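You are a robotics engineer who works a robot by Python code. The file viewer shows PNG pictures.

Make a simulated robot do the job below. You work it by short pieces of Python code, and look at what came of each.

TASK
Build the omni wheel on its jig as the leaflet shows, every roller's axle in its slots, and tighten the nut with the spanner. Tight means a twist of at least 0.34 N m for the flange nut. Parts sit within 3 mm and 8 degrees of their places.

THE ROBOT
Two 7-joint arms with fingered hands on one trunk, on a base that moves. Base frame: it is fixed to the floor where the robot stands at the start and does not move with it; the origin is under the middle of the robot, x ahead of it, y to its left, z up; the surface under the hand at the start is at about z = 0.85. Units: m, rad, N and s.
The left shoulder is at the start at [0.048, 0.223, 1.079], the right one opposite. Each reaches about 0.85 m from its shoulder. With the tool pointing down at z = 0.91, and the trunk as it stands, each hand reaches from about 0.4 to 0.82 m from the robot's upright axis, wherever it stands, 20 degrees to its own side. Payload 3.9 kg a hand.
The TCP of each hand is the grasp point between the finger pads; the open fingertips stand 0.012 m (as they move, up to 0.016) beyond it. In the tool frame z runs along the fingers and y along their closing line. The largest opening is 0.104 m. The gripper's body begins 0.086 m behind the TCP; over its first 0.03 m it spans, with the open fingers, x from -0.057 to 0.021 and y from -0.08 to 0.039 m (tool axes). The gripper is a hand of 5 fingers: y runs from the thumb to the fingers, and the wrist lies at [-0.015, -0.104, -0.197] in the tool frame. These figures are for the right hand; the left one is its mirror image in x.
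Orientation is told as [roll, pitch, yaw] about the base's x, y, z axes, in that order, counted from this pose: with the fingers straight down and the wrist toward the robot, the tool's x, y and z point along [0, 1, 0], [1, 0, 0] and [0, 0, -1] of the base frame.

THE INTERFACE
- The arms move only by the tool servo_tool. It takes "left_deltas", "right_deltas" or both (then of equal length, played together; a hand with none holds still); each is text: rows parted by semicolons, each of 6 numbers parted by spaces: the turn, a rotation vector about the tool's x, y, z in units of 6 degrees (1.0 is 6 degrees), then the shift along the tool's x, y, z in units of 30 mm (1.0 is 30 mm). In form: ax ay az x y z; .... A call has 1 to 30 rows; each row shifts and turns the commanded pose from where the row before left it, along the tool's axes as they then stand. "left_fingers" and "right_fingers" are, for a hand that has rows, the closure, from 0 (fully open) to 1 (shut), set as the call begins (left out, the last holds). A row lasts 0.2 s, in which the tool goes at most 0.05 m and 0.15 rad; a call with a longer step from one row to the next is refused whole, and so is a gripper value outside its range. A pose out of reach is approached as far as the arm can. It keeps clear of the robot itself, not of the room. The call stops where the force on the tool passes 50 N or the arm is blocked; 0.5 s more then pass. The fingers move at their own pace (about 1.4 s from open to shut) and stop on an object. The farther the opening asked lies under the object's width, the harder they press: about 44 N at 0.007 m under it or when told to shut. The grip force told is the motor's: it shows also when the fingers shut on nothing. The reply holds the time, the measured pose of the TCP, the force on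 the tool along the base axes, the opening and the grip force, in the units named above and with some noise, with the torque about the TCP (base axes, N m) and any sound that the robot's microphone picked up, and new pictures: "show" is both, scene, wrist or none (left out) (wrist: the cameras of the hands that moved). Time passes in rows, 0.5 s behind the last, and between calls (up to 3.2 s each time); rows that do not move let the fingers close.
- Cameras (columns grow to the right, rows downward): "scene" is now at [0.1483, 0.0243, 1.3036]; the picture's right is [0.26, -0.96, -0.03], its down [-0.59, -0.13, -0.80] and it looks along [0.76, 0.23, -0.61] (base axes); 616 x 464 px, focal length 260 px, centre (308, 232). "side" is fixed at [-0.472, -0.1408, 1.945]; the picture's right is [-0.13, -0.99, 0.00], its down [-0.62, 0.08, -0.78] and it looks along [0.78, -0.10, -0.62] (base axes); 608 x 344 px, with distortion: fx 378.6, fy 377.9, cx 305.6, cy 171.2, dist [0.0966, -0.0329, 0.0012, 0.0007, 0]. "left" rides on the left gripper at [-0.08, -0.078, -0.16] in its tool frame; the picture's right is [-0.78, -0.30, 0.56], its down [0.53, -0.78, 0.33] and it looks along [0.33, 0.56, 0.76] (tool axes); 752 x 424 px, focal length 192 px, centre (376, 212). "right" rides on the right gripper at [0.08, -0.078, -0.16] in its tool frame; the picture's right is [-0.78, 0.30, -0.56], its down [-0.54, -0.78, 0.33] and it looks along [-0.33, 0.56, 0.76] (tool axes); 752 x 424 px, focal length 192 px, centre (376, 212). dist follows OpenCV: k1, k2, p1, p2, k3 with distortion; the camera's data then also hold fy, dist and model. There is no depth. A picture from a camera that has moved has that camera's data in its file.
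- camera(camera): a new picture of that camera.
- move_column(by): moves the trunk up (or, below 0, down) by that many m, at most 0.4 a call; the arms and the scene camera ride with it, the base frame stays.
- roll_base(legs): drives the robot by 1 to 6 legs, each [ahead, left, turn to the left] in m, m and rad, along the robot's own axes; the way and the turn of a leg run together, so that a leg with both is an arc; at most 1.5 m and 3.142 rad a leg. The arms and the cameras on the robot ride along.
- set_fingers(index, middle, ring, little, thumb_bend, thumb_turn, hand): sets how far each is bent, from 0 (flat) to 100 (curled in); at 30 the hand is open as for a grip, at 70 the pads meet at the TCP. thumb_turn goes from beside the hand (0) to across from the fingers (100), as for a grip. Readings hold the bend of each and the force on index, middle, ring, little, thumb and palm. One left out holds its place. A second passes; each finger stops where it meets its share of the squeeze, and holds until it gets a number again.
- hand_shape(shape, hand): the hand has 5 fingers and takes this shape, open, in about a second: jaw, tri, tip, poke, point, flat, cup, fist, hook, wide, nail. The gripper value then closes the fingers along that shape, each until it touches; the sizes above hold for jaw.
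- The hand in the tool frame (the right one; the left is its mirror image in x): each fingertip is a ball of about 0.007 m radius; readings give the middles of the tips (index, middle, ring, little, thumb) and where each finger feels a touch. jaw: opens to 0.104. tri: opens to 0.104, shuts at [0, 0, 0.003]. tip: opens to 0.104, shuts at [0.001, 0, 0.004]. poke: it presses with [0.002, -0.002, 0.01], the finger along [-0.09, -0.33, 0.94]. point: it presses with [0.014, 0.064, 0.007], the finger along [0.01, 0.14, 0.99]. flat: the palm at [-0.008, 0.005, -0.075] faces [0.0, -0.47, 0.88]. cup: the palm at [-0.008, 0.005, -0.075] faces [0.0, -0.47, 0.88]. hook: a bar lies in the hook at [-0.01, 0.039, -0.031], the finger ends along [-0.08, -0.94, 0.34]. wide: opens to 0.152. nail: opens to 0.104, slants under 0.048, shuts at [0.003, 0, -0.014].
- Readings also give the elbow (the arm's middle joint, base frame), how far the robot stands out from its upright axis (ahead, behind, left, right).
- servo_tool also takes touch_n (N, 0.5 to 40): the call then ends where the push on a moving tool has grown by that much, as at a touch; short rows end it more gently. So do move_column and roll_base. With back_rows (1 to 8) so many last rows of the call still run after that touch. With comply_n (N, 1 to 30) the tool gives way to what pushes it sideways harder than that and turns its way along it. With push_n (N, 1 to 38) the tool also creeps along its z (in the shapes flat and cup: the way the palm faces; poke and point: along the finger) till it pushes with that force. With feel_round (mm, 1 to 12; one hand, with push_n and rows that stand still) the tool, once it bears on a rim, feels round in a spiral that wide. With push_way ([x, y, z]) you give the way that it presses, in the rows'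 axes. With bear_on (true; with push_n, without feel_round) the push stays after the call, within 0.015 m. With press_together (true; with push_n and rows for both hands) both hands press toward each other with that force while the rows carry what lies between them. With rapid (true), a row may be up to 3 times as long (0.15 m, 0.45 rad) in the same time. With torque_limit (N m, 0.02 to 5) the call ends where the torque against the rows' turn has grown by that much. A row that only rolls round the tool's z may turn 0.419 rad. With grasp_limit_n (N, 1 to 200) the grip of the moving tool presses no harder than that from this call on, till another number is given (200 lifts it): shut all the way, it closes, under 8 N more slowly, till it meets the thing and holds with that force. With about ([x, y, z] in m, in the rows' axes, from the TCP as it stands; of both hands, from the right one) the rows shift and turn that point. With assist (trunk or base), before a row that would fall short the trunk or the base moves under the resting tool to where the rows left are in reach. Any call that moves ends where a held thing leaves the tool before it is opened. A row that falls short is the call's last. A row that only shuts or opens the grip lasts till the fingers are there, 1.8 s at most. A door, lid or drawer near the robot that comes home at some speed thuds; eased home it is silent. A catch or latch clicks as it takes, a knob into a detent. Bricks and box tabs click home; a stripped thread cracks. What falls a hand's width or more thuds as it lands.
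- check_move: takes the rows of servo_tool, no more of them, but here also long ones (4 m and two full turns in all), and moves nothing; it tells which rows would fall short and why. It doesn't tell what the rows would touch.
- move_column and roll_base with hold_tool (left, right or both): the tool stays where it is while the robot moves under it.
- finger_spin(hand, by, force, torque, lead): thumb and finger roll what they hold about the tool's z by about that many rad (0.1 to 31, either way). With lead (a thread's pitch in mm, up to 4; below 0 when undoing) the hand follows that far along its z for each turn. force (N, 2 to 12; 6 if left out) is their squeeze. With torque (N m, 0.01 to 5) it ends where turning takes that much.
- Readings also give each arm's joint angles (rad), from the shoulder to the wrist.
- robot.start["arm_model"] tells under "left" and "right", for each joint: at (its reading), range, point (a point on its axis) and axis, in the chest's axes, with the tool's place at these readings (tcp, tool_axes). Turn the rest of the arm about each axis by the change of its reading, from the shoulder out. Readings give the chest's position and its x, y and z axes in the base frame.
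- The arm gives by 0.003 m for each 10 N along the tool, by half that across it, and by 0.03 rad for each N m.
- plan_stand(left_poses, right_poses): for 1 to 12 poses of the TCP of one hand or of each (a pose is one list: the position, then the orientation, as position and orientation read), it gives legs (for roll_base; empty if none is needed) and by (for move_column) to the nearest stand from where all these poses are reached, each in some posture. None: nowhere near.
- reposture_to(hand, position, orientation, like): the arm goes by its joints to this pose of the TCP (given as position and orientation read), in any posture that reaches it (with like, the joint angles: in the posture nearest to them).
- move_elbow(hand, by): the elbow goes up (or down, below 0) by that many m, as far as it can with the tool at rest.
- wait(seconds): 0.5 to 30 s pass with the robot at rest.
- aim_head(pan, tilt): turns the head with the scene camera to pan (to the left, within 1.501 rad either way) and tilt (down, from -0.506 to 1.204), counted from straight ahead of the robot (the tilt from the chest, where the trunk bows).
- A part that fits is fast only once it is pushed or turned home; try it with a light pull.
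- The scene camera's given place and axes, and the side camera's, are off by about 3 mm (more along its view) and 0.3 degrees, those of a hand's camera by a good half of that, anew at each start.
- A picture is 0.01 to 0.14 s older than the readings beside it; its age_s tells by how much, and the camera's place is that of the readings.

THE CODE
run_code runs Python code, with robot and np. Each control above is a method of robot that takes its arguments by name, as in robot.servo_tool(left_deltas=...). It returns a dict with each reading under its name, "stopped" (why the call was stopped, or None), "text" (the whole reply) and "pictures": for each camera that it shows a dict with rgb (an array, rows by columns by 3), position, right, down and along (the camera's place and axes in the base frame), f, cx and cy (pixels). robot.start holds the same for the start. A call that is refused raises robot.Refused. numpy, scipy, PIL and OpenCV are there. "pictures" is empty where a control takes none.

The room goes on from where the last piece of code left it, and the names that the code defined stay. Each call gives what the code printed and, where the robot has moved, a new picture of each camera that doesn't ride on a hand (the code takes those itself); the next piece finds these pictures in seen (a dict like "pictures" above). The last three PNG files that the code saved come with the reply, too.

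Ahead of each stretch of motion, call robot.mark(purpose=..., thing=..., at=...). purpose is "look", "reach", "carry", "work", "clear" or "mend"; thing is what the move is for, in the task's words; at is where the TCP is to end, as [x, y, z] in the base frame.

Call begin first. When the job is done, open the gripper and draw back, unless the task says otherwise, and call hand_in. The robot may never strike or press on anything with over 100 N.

Request:
begin()

```text
The code runs in /workdir/runs/start0.
time: 0.0
left_position: [0.517, 0.2998, 1.1719]
left_orientation: [-0.001, 0.001, 0.0]
left_contact_force: [0.1, 0.7, -0.2]
left_torque: [-0.01, 0.0, -0.01]
left_gripper_width: 0.1036
left_gripper_force: 0.0
left_shape: jaw
left_bend: [30.0, 30.0, 30.0, 30.0, 30.0, 97.0]
left_finger forces: [0.0, 0.0, 0.0, 0.0, 0.0, 0.1]
left_fingertips: [[-0.0063, 0.058, 0.003], [0.011, 0.0583, 0.0043], [0.0283, 0.0599, 0.0], [0.043, 0.0573, -0.0192], [-0.0004, -0.0584, 0.0026]]
left_joint angles: [1.831, 0.773, -0.716, 1.567, 1.166, -2.012, 0.545]
left_elbow: [0.2862, 0.4421, 1.1224]
right_position: [0.5675, -0.2364, 1.1955]
right_orientation: [0.0, 0.002, -0.001]
right_contact_force: [0.1, -0.3, -0.4]
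right_torque: [0.0, 0.02, -0.01]
right_gripper_width: 0.1035
right_gripper_force: 0.1
right_shape: jaw
right_bend: [30.0, 30.0, 30.0, 30.0, 30.0, 97.0]
right_finger forces: [0.0, 0.0, 0.1, 0.1, 0.0, 0.1]
right_fingertips: [[0.0054, 0.0581, 0.0033], [-0.0106, 0.0596, 0.0042], [-0.0285, 0.0594, -0.0002], [-0.0436, 0.0575, -0.0188], [0.0003, -0.0591, 0.0026]]
right_joint angles: [2.04, 0.62, -1.019, 1.33, -1.915, 1.854, -2.55]
right_elbow: [0.3063, -0.3994, 1.1802]
trunk travel left (down, up): [-0.2, 0.191]
robot x, y, heading: [0.002, 0.002, -0.002]
stands out: [0.644, 0.414, 0.522, 0.478]
chest position: [0.0101, 0.0, 1.0836]
chest axes: [[0.9911, 0.0, -0.1334], [0.0, 1.0, -0.0003], [0.1334, 0.0003, 0.9911]]
head pan, tilt: [0.267, 0.522]
at 0 s; pictures: scene, side
```

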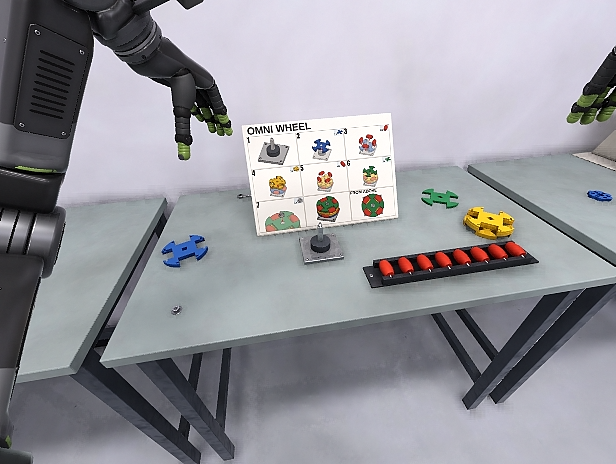

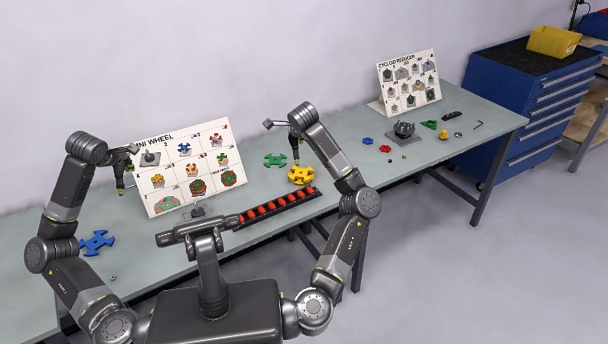

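```python
import cv2, json
from PIL import Image
print(robot.start.keys())
for k,v in robot.start.items():
    if k not in('pictures','text'): print(k, v)
P=robot.start['pictures']
for k in P: print(k,{a:b for a,b in P[k].items() if a!='rgb'})
def save(rgb,name,box=None,s=1):
    im=Image.fromarray(np.asarray(rgb).astype(np.uint8))
    if box: im=im.crop(box)
    if s!=1: im=im.resize((int(im.width*s),int(im.height*s)),Image.BICUBIC)
    im.save(name)
save(P['scene']['rgb'],'a.png',(230,100,410,280),6)
l=robot.camera(camera='left'); r=robot.camera(camera='right')
print(l.keys())
save(l['pictures']['left']['rgb'],'l.png',s=2)
save(r['pictures']['right']['rgb'],'r.png',s=2)
```

```text
dict_keys(['stopped', 'text', 'time', 'left_position', 'left_orientation', 'left_contact_force', 'left_torque', 'left_gripper_width', 'left_gripper_force', 'left_shape', 'left_bend', 'left_finger forces', 'left_fingertips', 'left_joint angles', 'left_elbow', 'right_position', 'right_orientation', 'right_contact_force', 'right_torque', 'right_gripper_width', 'right_gripper_force', 'right_shape', 'right_bend', 'right_finger forces', 'right_fingertips', 'right_joint angles', 'right_elbow', 'trunk travel left (down, up)', 'robot x, y, heading', 'stands out', 'chest position', 'chest axes', 'head pan, tilt', 'pictures', 'arm_model'])
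stopped None
time 0.0
left_position [0.517, 0.2998, 1.1719]
left_orientation [-0.001, 0.001, 0.0]
left_contact_force [0.1, 0.7, -0.2]
left_torque [-0.01, 0.0, -0.01]
left_gripper_width 0.1036
left_gripper_force 0.0
left_shape jaw
left_bend [30.0, 30.0, 30.0, 30.0, 30.0, 97.0]
left_finger forces [0.0, 0.0, 0.0, 0.0, 0.0, 0.1]
left_fingertips [[-0.0063, 0.058, 0.003], [0.011, 0.0583, 0.0043], [0.0283, 0.0599, 0.0], [0.043, 0.0573, -0.0192], [-0.0004, -0.0584, 0.0026]]
left_joint angles [1.831, 0.773, -0.716, 1.567, 1.166, -2.012, 0.545]
left_elbow [0.2862, 0.4421, 1.1224]
right_position [0.5675, -0.2364, 1.1955]
right_orientation [0.0, 0.002, -0.001]
right_contact_force [0.1, -0.3, -0.4]
right_torque [0.0, 0.02, -0.01]
right_gripper_width 0.1035
right_gripper_force 0.1
right_shape jaw
right_bend [30.0, 30.0, 30.0, 30.0, 30.0, 97.0]
right_finger forces [0.0, 0.0, 0.1, 0.1, 0.0, 0.1]
right_fingertips [[0.0054, 0.0581, 0.0033], [-0.0106, 0.0596, 0.0042], [-0.0285, 0.0594, -0.0002], [-0.0436, 0.0575, -0.0188], [0.0003, -0.0591, 0.0026]]
right_joint angles [2.04, 0.62, -1.019, 1.33, -1.915, 1.854, -2.55]
right_elbow [0.3063, -0.3994, 1.1802]
trunk travel left (down, up) [-0.2, 0.191]
robot x, y, heading [0.002, 0.002, -0.002]
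stands out [0.644, 0.414, 0.522, 0.478]
chest position [0.0101, 0.0, 1.0836]
chest axes [[0.9911, 0.0, -0.1334], [0.0, 1.0, -0.0003], [0.1334, 0.0003, 0.9911]]
head pan, tilt [0.267, 0.522]
arm_model {'left': {'at': [1.83102, 0.77266, -0.71593, 1.56783, 1.16605, -2.01236, 0.54384], 'range': [[-1.15192, 2.96706], [-0.40143, 2.56563], [-2.56563, 2.56563], [0.03491, 2.51327], [-2.86234, 2.86234], [-2.00713, 2.00713], [-3.00197, 3.00197]], 'point': [[0.0376, 0.1532, 0.0005], [0.0376, 0.2227, 0.0005], [0.1056, 0.2913, 0.0188], [0.2691, 0.442, 0.0783], [0.307, 0.4107, 0.1641], [0.3581, 0.3144, 0.3384], [0.3969, 0.3144, 0.2993]], 'axis': [[0.0, -1.0, -0.0003], [-0.2594, -0.0003, 0.9658], [-0.6915, -0.6981, -0.186], [0.6789, -0.54, -0.4974], [-0.2489, 0.4681, -0.8479], [-0.3675, -0.8556, -0.3645], [-0.7038, -0.0003, 0.7104]], 'slides': [False, False, False, False, False, False, False], 'tcp': [0.4882, 0.2995, 0.157], 'tool_axes': [[-0.0001, 1.0, 0.0003], [0.9909, 0.0001, 0.1345], [0.1345, 0.0004, -0.9909]]}, 'right': {'at': [2.03977, 0.61872, -1.01997, 1.33046, -1.91428, 1.85371, -2.54923], 'range': [[-1.15192, 2.96706], [-0.40143, 2.56563], [-2.56563, 2.56563], [0.03491, 2.51327], [-2.86234, 2.86234], [-2.00713, 2.00713], [-3.00197, 3.00197]], 'point': [[0.0376, -0.1539, 0.0004], [0.0376, -0.2234, 0.0003], [0.109, -0.2804, 0.0367], [0.2795, -0.3996, 0.1352], [0.3284, -0.3623, 0.2125], [0.4044, -0.2521, 0.3686], [0.4431, -0.252, 0.3295]], 'axis': [[0.0, -1.0, -0.0003], [0.4539, 0.0003, -0.8911], [0.7259, -0.5801, 0.3695], [-0.6572, -0.4266, 0.6214], [0.3698, 0.536, 0.759], [-0.397, 0.8297, -0.3924], [0.7034, 0.0004, -0.7108]], 'slides': [False, False, False, False, False, False, False], 'tcp': [0.5344, -0.237, 0.1871], 'tool_axes': [[-0.0002, 1.0, 0.0004], [0.991, 0.0002, 0.134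], [0.134, 0.0004, -0.991]]}}
scene {'position': array([0.1483, 0.0243, 1.3036]), 'right': array([ 0.2616, -0.9646, -0.0349]), 'down': array([-0.592 , -0.1318, -0.7951]), 'along': array([ 0.7623,  0.2286, -0.6055]), 'f': 259.5, 'cx': 308.0, 'cy': 232.0, 'age_s': 0.047}
right {'position': array([ 0.4905, -0.1552,  1.3546]), 'right': array([ 0.2984, -0.7754,  0.5564]), 'down': array([-0.7764, -0.5363, -0.331 ]), 'along': array([ 0.5552, -0.3332, -0.7621]), 'f': 192.3, 'cx': 376.0, 'cy': 212.0, 'age_s': 0.048}
left {'position': array([0.4402, 0.2213, 1.3308]), 'right': array([-0.2962, -0.7753, -0.5579]), 'down': array([-0.7761,  0.5358, -0.3325]), 'along': array([ 0.5567,  0.3344, -0.7604]), 'f': 192.3, 'cx': 376.0, 'cy': 212.0, 'age_s': 0.033}
side {'position': array([-0.472 , -0.1408,  1.945 ]), 'right': array([-0.1257, -0.9921,  0.    ]), 'down': array([-0.6166,  0.0781, -0.7834]), 'along': array([ 0.7772, -0.0985, -0.6215]), 'f': 378.6, 'cx': 305.6, 'cy': 171.2, 'fy': 377.9, 'dist': array([ 0.0966, -0.0329,  0.0012,  0.0007,  0.    ]), 'model': 'radial', 'age_s': 0.061}
dict_keys(['stopped', 'text', 'taken', 'pictures'])
at 0 s; pictures: a.png, l.png, r.png
```

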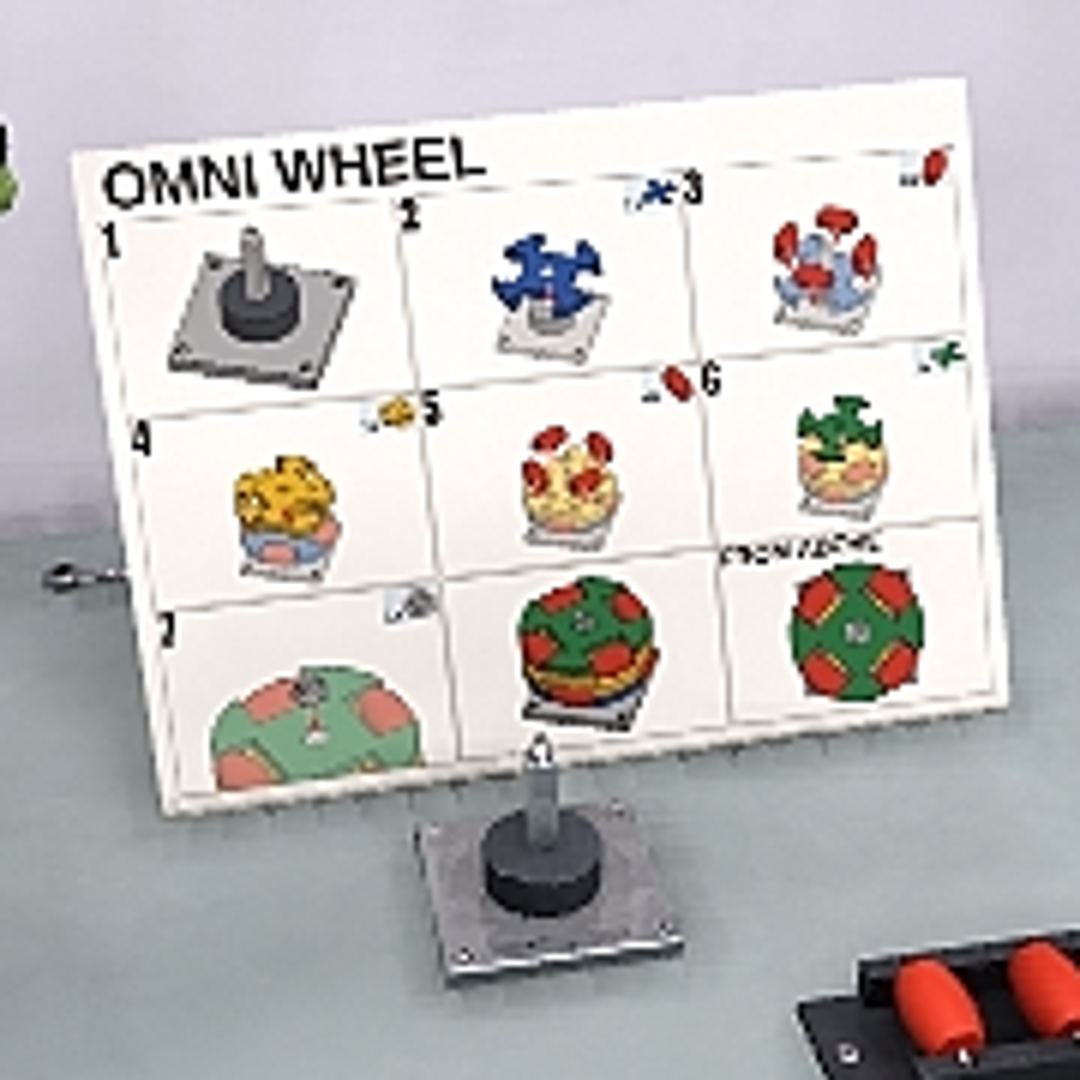

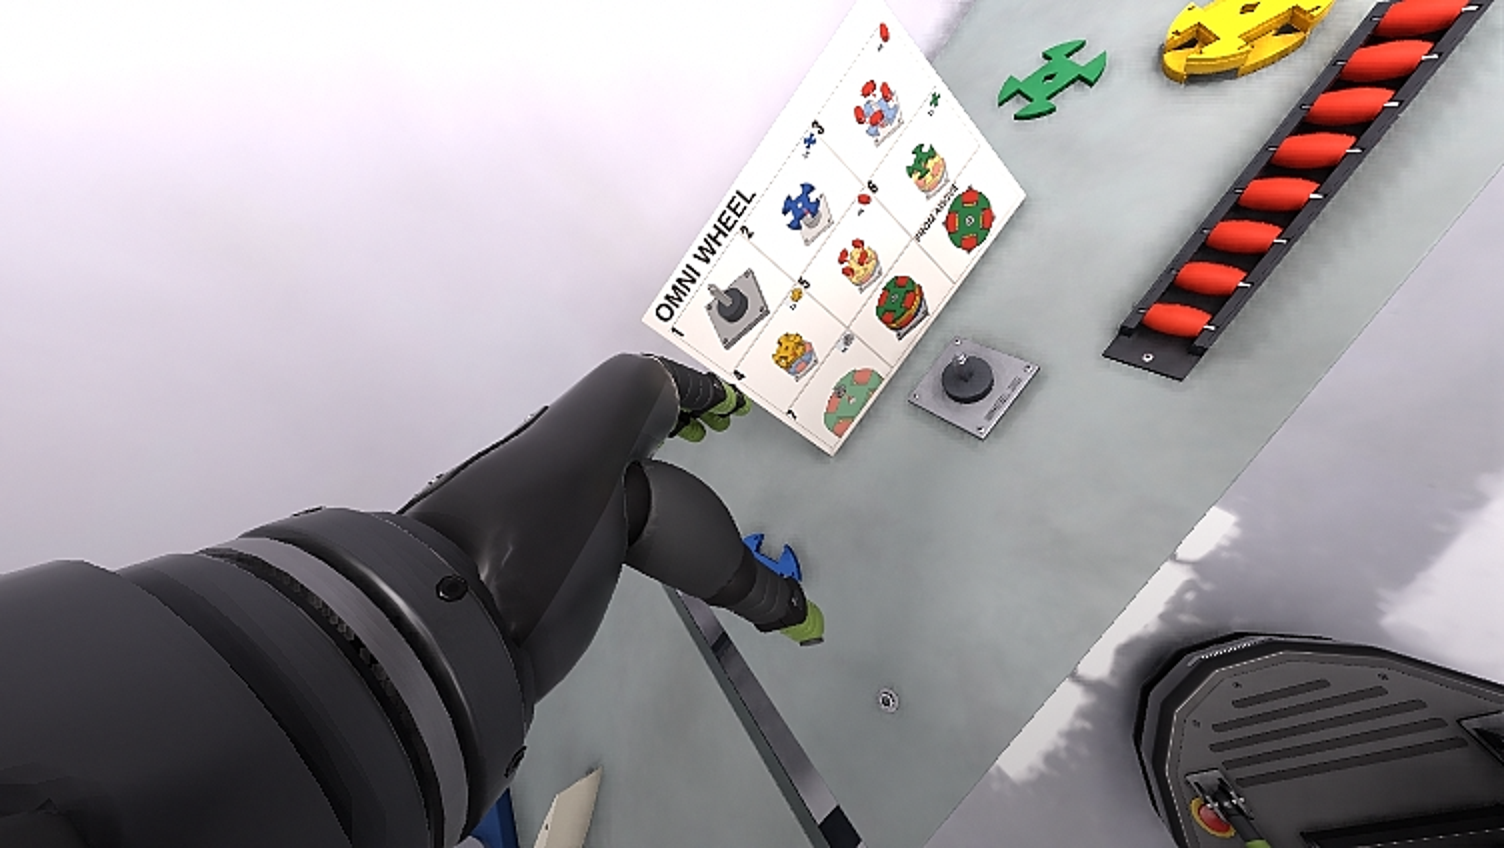

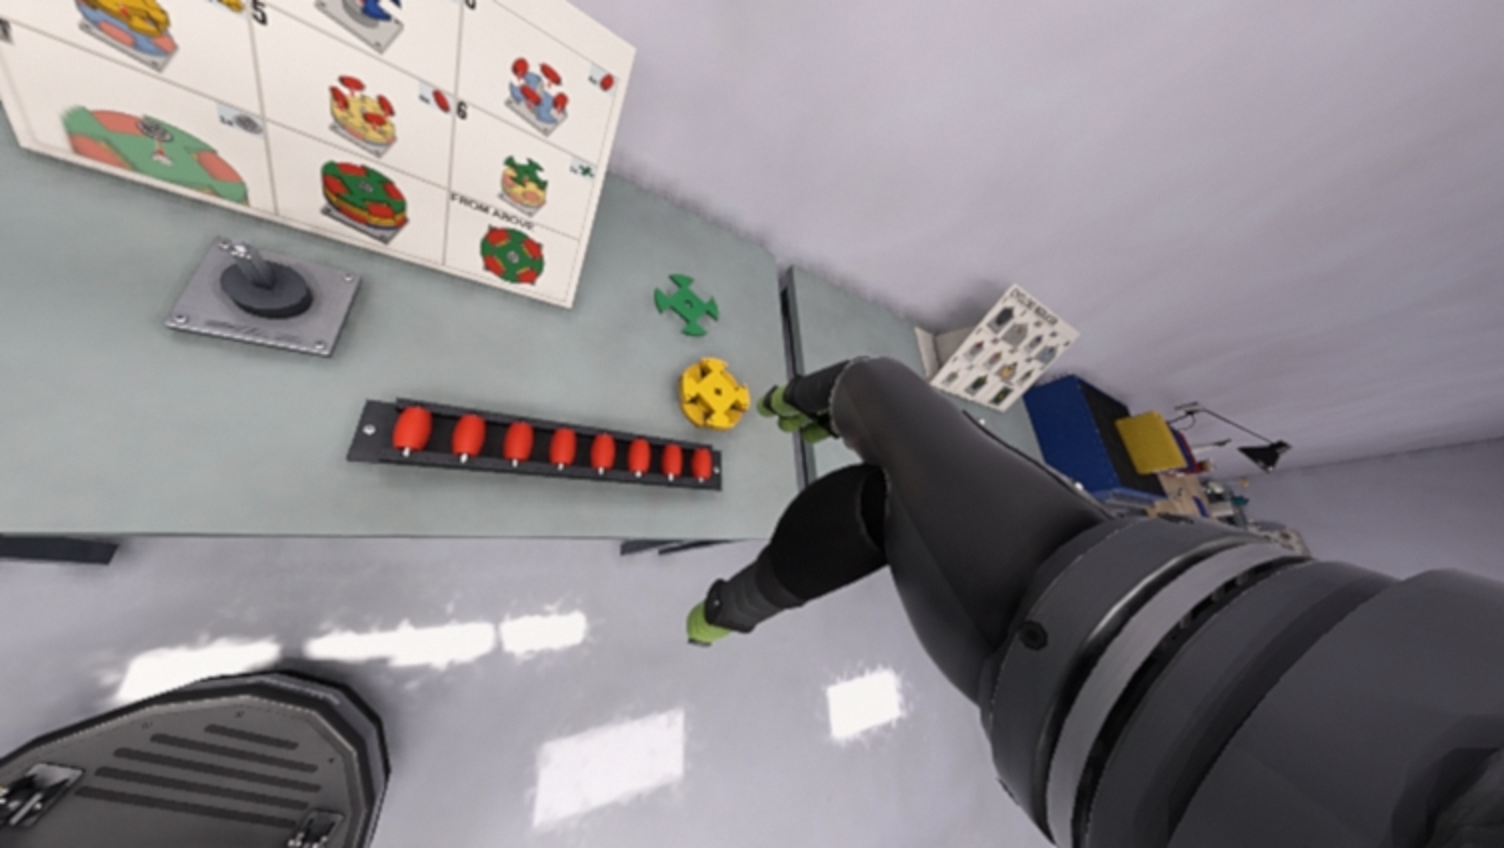

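```python
def grab(cam,n=4):
    ps=[robot.camera(camera=cam)['pictures'][cam] for i in range(n)]
    p=dict(ps[-1]); p['rgb']=np.mean([q['rgb'].astype(float) for q in ps],0).round().astype(np.uint8)
    return p
S0=grab('scene',8); L0=grab('left',8); R0=grab('right',8); D0=grab('side',8)
def tile(items,name,cols=2,size=600):
    ims=[]
    for p,box in items:
        im=Image.fromarray(p['rgb']).crop(box)
        s=size/max(im.size); ims.append(im.resize((int(im.width*s),int(im.height*s)),Image.BICUBIC))
    rows=(len(ims)+cols-1)//cols
    out=Image.new('RGB',(cols*size,rows*size))
    for i,im in enumerate(ims): out.paste(im,((i%cols)*size,(i//cols)*size))
    out.save(name)
tile([(S0,(155,220,215,280)),(S0,(410,175,470,235)),(S0,(458,190,522,254)),(S0,(295,215,351,271)),(S0,(160,295,190,325)),(S0,(225,180,255,210))],'a.png',3,500)
tile([(L0,(490,10,560,80)),(L0,(575,0,675,60)),(L0,(448,155,528,235)),(L0,(545,110,635,200)),(L0,(430,335,460,365)),(R0,(320,130,385,220))],'b.png',3,500)
save(L0['rgb'],'c.png',(315,0,525,235),5)
```

```text
at 0 s; pictures: a.png, b.png, c.png
```

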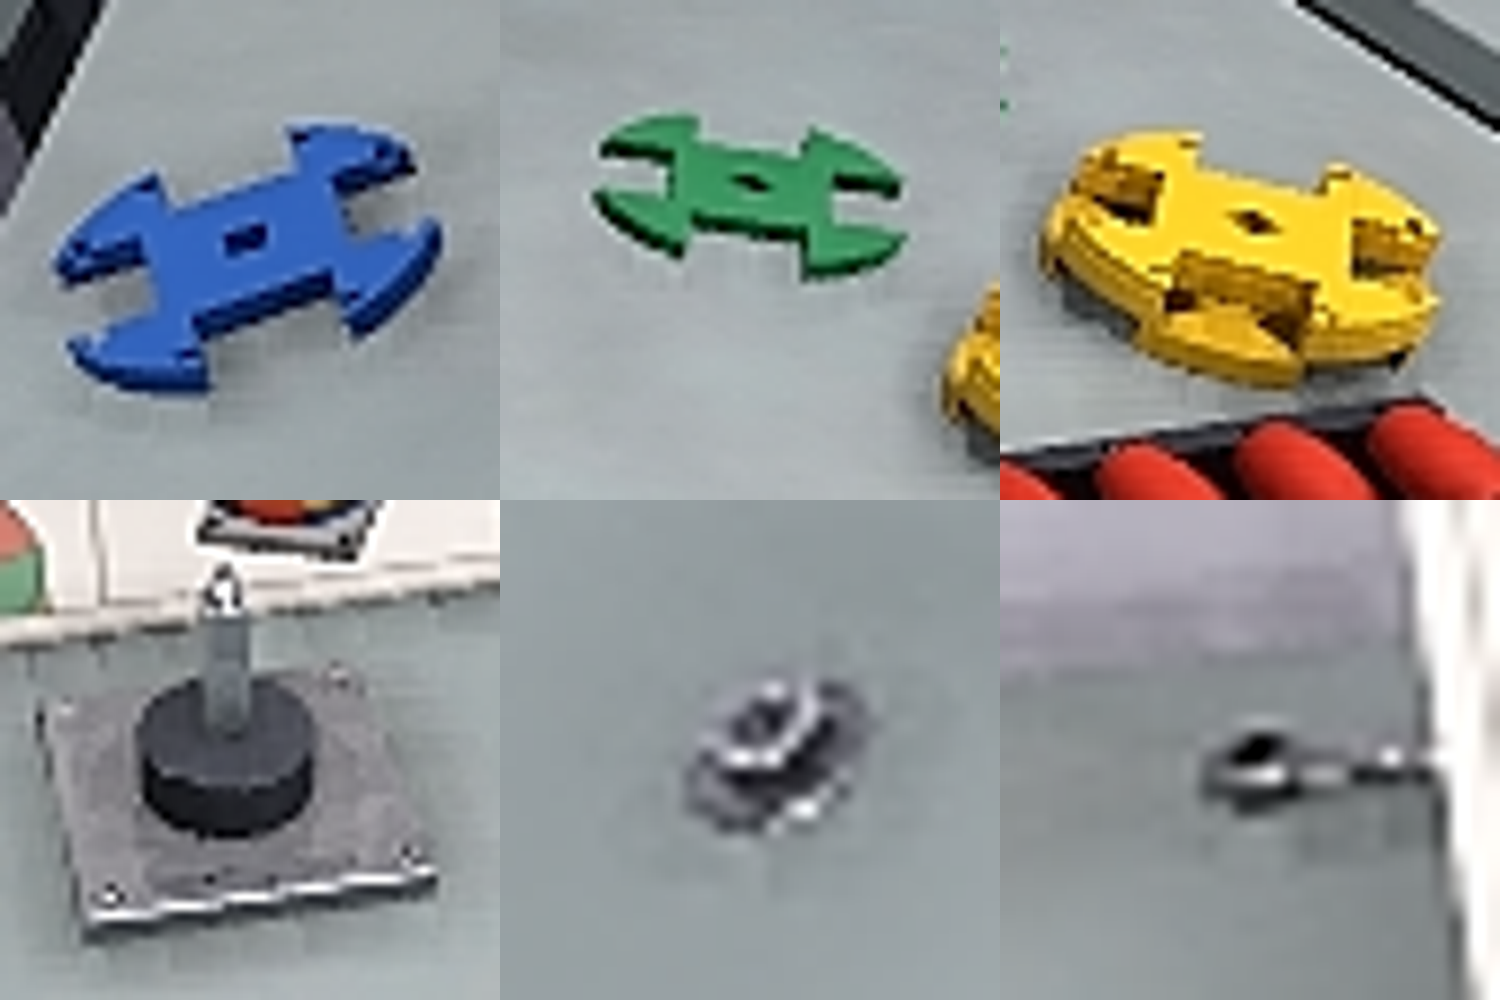

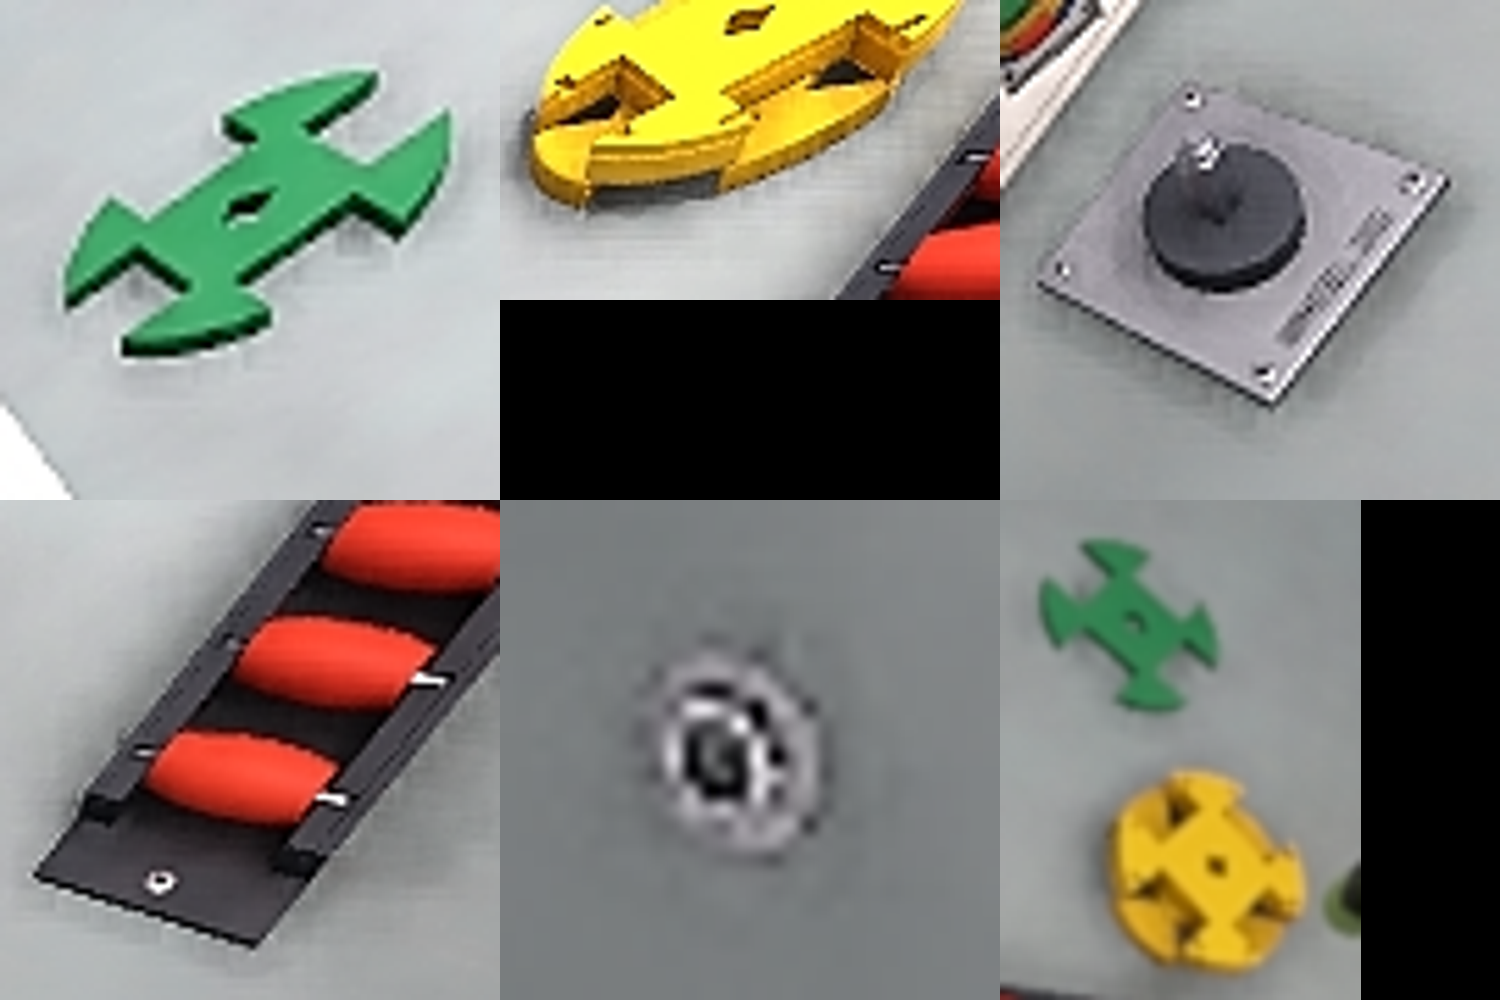

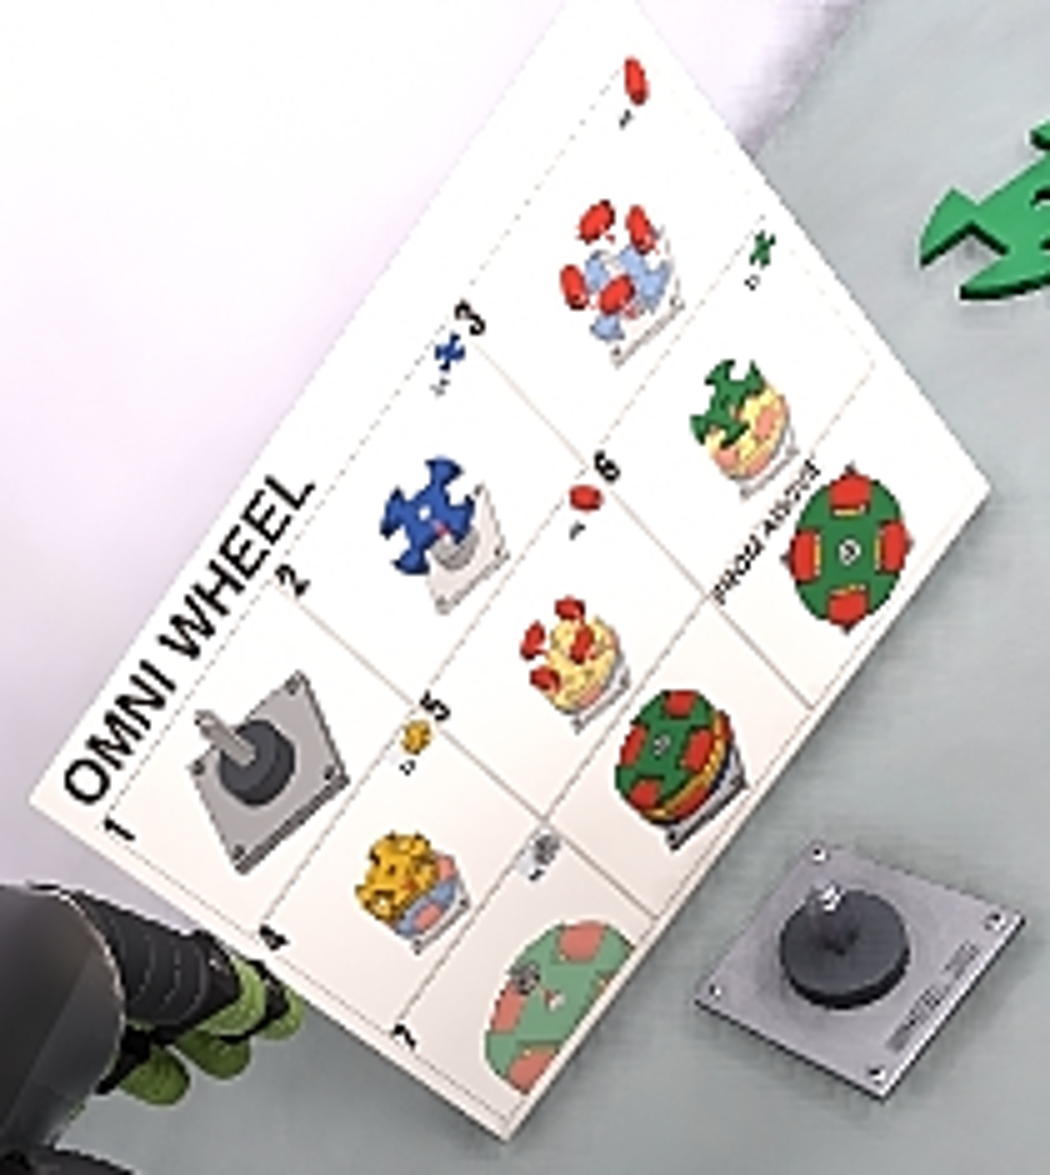

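```python
from scipy.spatial.transform import Rotation as Rot
from scipy.optimize import least_squares
def camR(p):
    R=np.array([p['right'],p['down'],p['along']],float)
    U,_,Vt=np.linalg.svd(R); return U@Vt
def proj(p,X):
    X=np.asarray(X,float); c=(X-p['position'])@camR(p).T
    x=c[...,0]/c[...,2]; y=c[...,1]/c[...,2]
    if 'dist' in p:
        k1,k2,p1,p2,k3=p['dist']; r2=x*x+y*y; g=1+k1*r2+k2*r2**2+k3*r2**3
        x,y=x*g+2*p1*x*y+p2*(r2+2*x*x), y*g+p1*(r2+2*y*y)+2*p2*x*y
    return np.stack([p['cx']+p['f']*x,p['cy']+p.get('fy',p['f'])*y],-1)
# pixel coords: continuous, with (0,0) the corner of the first pixel
def ray(p,uv):
    x=(uv[0]-p['cx'])/p['f']; y=(uv[1]-p['cy'])/p.get('fy',p['f'])
    if 'dist' in p:
        x,y=cv2.undistortPoints(np.array([[[x,y]]],float),np.eye(3),np.array(p['dist'],float))[0,0]
    d=np.array([x,y,1.])@camR(p); return d/np.linalg.norm(d)
def onz(p,uv,z):
    d=ray(p,uv); return p['position']+d*(z-p['position'][2])/d[2]
def tri(*obs):
    A=np.zeros((3,3)); b=np.zeros(3)
    for p,uv in obs:
        d=ray(p,uv); M=np.eye(3)-np.outer(d,d); A+=M; b+=M@p['position']
    X=np.linalg.solve(A,b)
    return X.round(4),[np.round(proj(p,X)-uv,1).tolist() for p,uv in obs]
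def top(p,c,half,z,n=600,grid=0.01):
    # picture up = +x, picture left = +y
    t=(np.arange(n)+.5)/n*2*half-half
    X=np.stack([c[0]-t[:,None]+0*t[None,:],c[1]-t[None,:]+0*t[:,None],np.full((n,n),z)],-1)
    uv=(proj(p,X)-.5).astype(np.float32)
    im=cv2.remap(p['rgb'],uv[...,0],uv[...,1],cv2.INTER_CUBIC)
    im=np.ascontiguousarray(im)
    if grid:
        for k in range(int(np.ceil((c[0]-half)/grid)),int((c[0]+half)/grid)+1):
            v=int((c[0]+half-k*grid)/2/half*n); cv2.line(im,(0,v),(8,v),(0,0,0),1); cv2.putText(im,'%.3g'%(k*grid),(9,v+4),0,.35,(0,0,0),1)
        for k in range(int(np.ceil((c[1]-half)/grid)),int(np.floor((c[1]+half)/grid))+1):
            u=int((c[1]+half-k*grid)/2/half*n); cv2.line(im,(u,0),(u,8),(0,0,0),1); cv2.putText(im,'%.3g'%(k*grid),(u-14,20),0,.35,(0,0,0),1)
    return im
def mont(ims,name,cols=2):
    h=max(i.shape[0] for i in ims); w=max(i.shape[1] for i in ims); rows=(len(ims)+cols-1)//cols
    o=np.zeros((rows*h,cols*w,3),np.uint8)
    for k,i in enumerate(ims): o[(k//cols)*h:(k//cols)*h+i.shape[0],(k%cols)*w:(k%cols)*w+i.shape[1]]=i
    Image.fromarray(o).save(name)
def crop(p,c,h,size=600):
    # c in pixels or 3D; ticks in px
    if len(c)==3: c=proj(p,c)
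    x0=int(round(c[0]-h)); y0=int(round(c[1]-h))
    im=np.array(Image.fromarray(p['rgb']).crop((x0,y0,x0+2*h,y0+2*h)).resize((size,size),Image.BICUBIC))
    s=size/(2*h); st=5 if h<=20 else 10 if h<=60 else 20 if h<=120 else 50
    for k in range(-(-x0//st)*st,x0+2*h,st):
        u=int((k-x0)*s); cv2.line(im,(u,0),(u,8),(255,0,255),1); cv2.putText(im,str(k),(u-10,20),0,.35,(255,0,255),1)
    for k in range(-(-y0//st)*st,y0+2*h,st):
        u=int((k-y0)*s); cv2.line(im,(0,u),(8,u),(255,0,255),1); cv2.putText(im,str(k),(9,u+4),0,.35,(255,0,255),1)
    return im
print('jig screw near-left',tri((S0,(295+110/500*56,215+395/500*56)),(L0,(448+265/500*80,155+372/500*80)),(R0,(90,159.5))))
print('jig screw near-right',tri((S0,(295+412/500*56,215+355/500*56)),(L0,(448+412/500*80,155+182/500*80)),(R0,(160,173))))
print('post top',tri((S0,(295+224/500*56,215+75/500*56)),(L0,(448+205/500*80,155+148/500*80)),(R0,(119,124))))
print('nut',tri((S0,(160+270/500*30,295+225/500*30)),(L0,(430+215/500*30,335+255/500*30))))
print('green',tri((S0,(410+250/500*60,175+182/500*60)),(L0,(490+250/500*70,10+207/500*70)),(R0,(320+135/500*90,130+122/500*90))))
print('yellow',tri((S0,(458+253/500*64,190+222/500*64)),(L0,(575+250/500*100,0+20/500*100)),(R0,(320+217/500*90,130+366/500*90))))
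print('rack screw',tri((S0,(371.3,275.3)),(L0,(545+160/500*90,110+382/500*90)),(R0,(184.5,214.5))))
mont([top(S0,(0.65,0.1),0.55,0.85,800,0.1),top(D0,(0.65,0.1),0.55,0.85,800,0.1)],'a.png')
mont([top(L0,(0.65,0.1),0.55,0.85,800,0.1),top(R0,(0.65,0.1),0.55,0.85,800,0.1)],'b.png')
```

```text
jig screw near-left (array([0.6   , 0.167 , 0.8564]), [[-0.9, 0.5], [1.2, -0.5], [0.6, -1.1]])
jig screw near-right (array([0.6355, 0.0896, 0.8554]), [[-1.5, 0.7], [1.7, -1.0], [0.9, -0.8]])
post top (array([0.6532, 0.1458, 0.9295]), [[-0.7, 1.5], [1.1, -1.6], [-1.1, -2.0]])
nut (array([0.399 , 0.4013, 0.8495]), [[-0.8, 0.1], [0.4, -0.7]])
green (array([ 0.9886, -0.1818,  0.856 ]), [[-1.7, 0.8], [1.1, -2.0], [0.4, 0.1]])
yellow (array([ 0.8543, -0.2915,  0.8749]), [[-2.0, 0.9], [1.8, -2.7], [0.4, 0.3]])
rack screw (array([0.586 , 0.0095, 0.8514]), [[-1.2, 0.7], [1.5, -1.2], [0.4, -0.4]])
at 0 s; pictures: a.png, b.png
```

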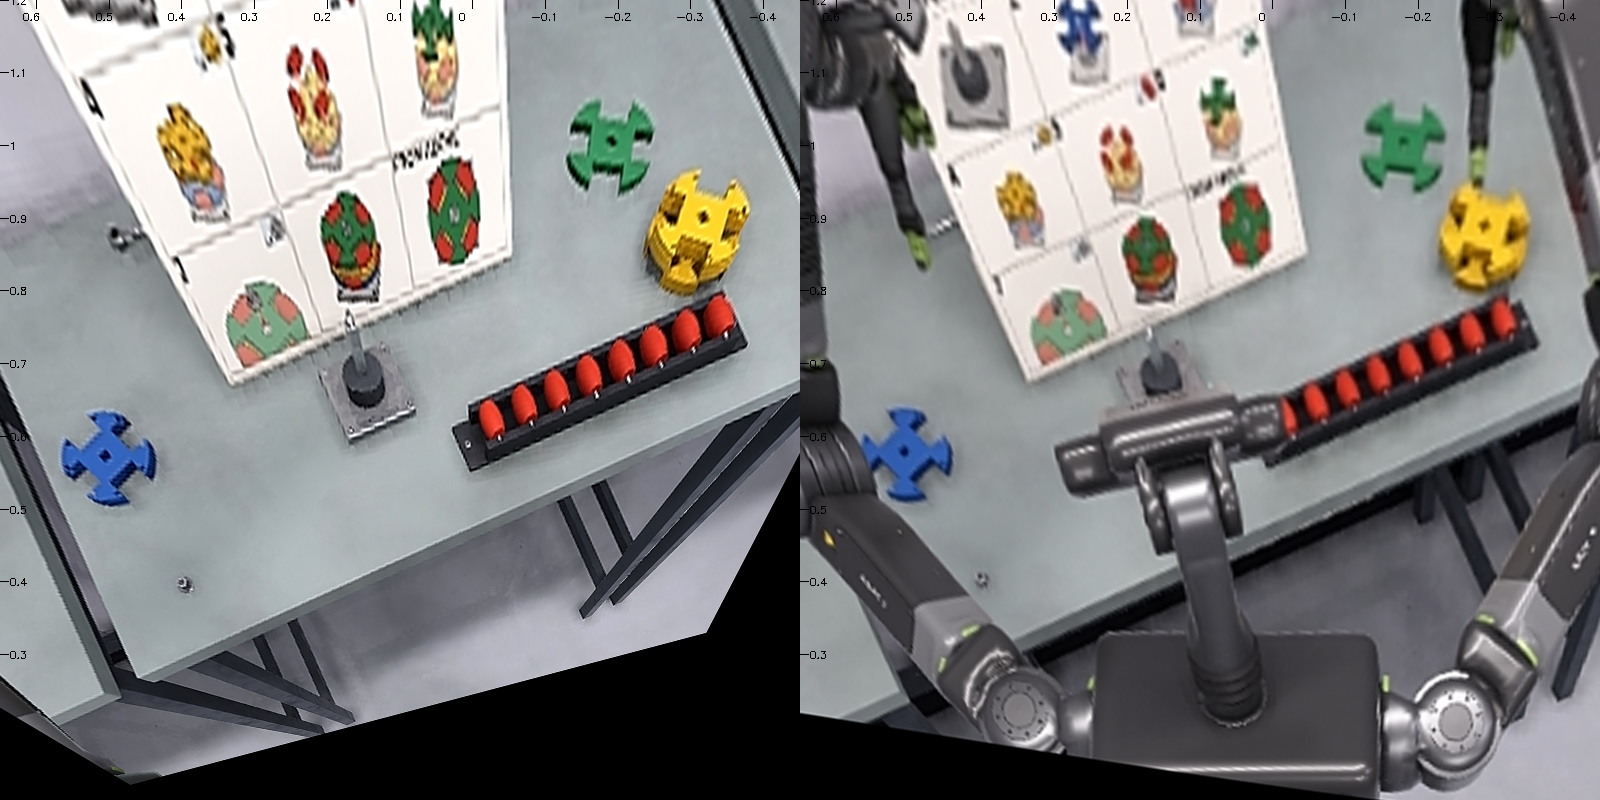

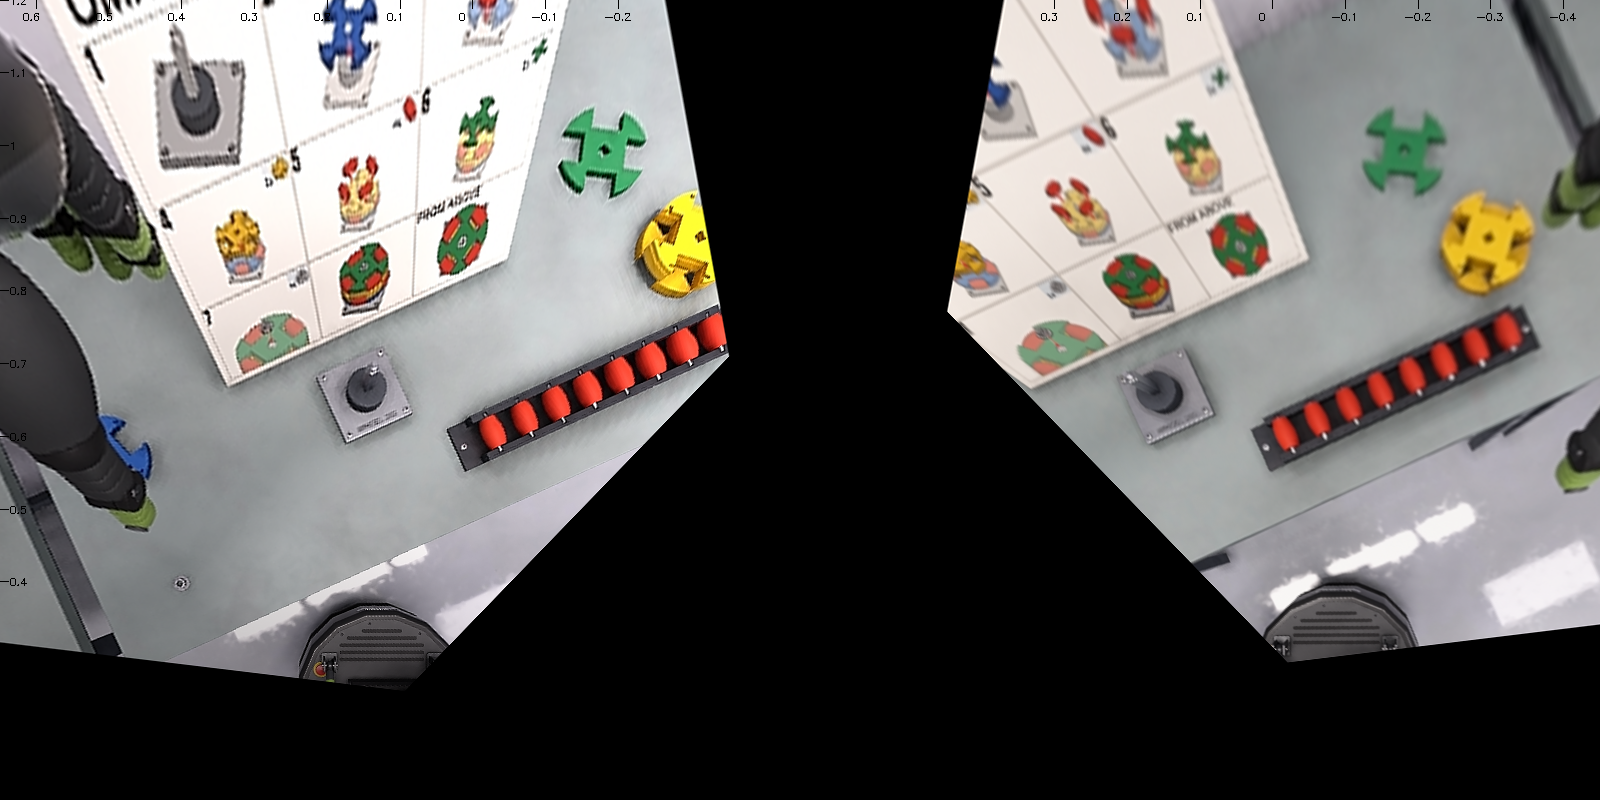

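```python
mont([top(S0,(0.565,0.495),0.08,0.858,520),top(L0,(0.989,-0.178),0.08,0.856,520),top(R0,(0.989,-0.18),0.08,0.856,520),top(R0,(0.854,-0.29),0.08,0.875,520),top(S0,(0.854,-0.29),0.08,0.875,520),top(L0,(0.655,0.147),0.08,0.854,520)],'a.png',3)
mont([top(S0,(0.62,-0.05),0.08,0.865,520),top(L0,(0.62,-0.05),0.08,0.865,520),top(R0,(0.62,-0.05),0.08,0.865,520),crop(S0,(320,243),26,520),crop(R0,(130,145),45,520),crop(D0,(135,172),25,520)],'b.png',3)
print('leaflet TL',tri((S0,(242,125.5)),(L0,(321,160.3))))
print('leaflet TR',tri((S0,(391,113)),(R0,(318,24)),(D0,(228.5,116))))
print('leaflet BL',tri((S0,(257.5,236)),(L0,(416.5,228)),(R0,(10,73.5))))
print('leaflet BR',tri((S0,(398,218)),(L0,(513,97.5)),(R0,(286,153.5))))
```

```text
leaflet TL (array([0.8009, 0.3938, 1.1149]), [[-0.8, 0.3], [0.3, -0.9]])
leaflet TR (array([0.9733, 0.0096, 1.1185]), [[0.2, -0.4], [1.7, -0.4], [-0.5, 0.9]])
leaflet BL (array([0.6668, 0.333 , 0.851 ]), [[-0.8, 0.3], [1.0, -0.2], [0.6, -1.3]])
leaflet BR (array([ 0.8476, -0.0508,  0.8485]), [[-1.1, 0.1], [0.5, -0.9], [0.4, 0.5]])
at 0 s; pictures: a.png, b.png
```

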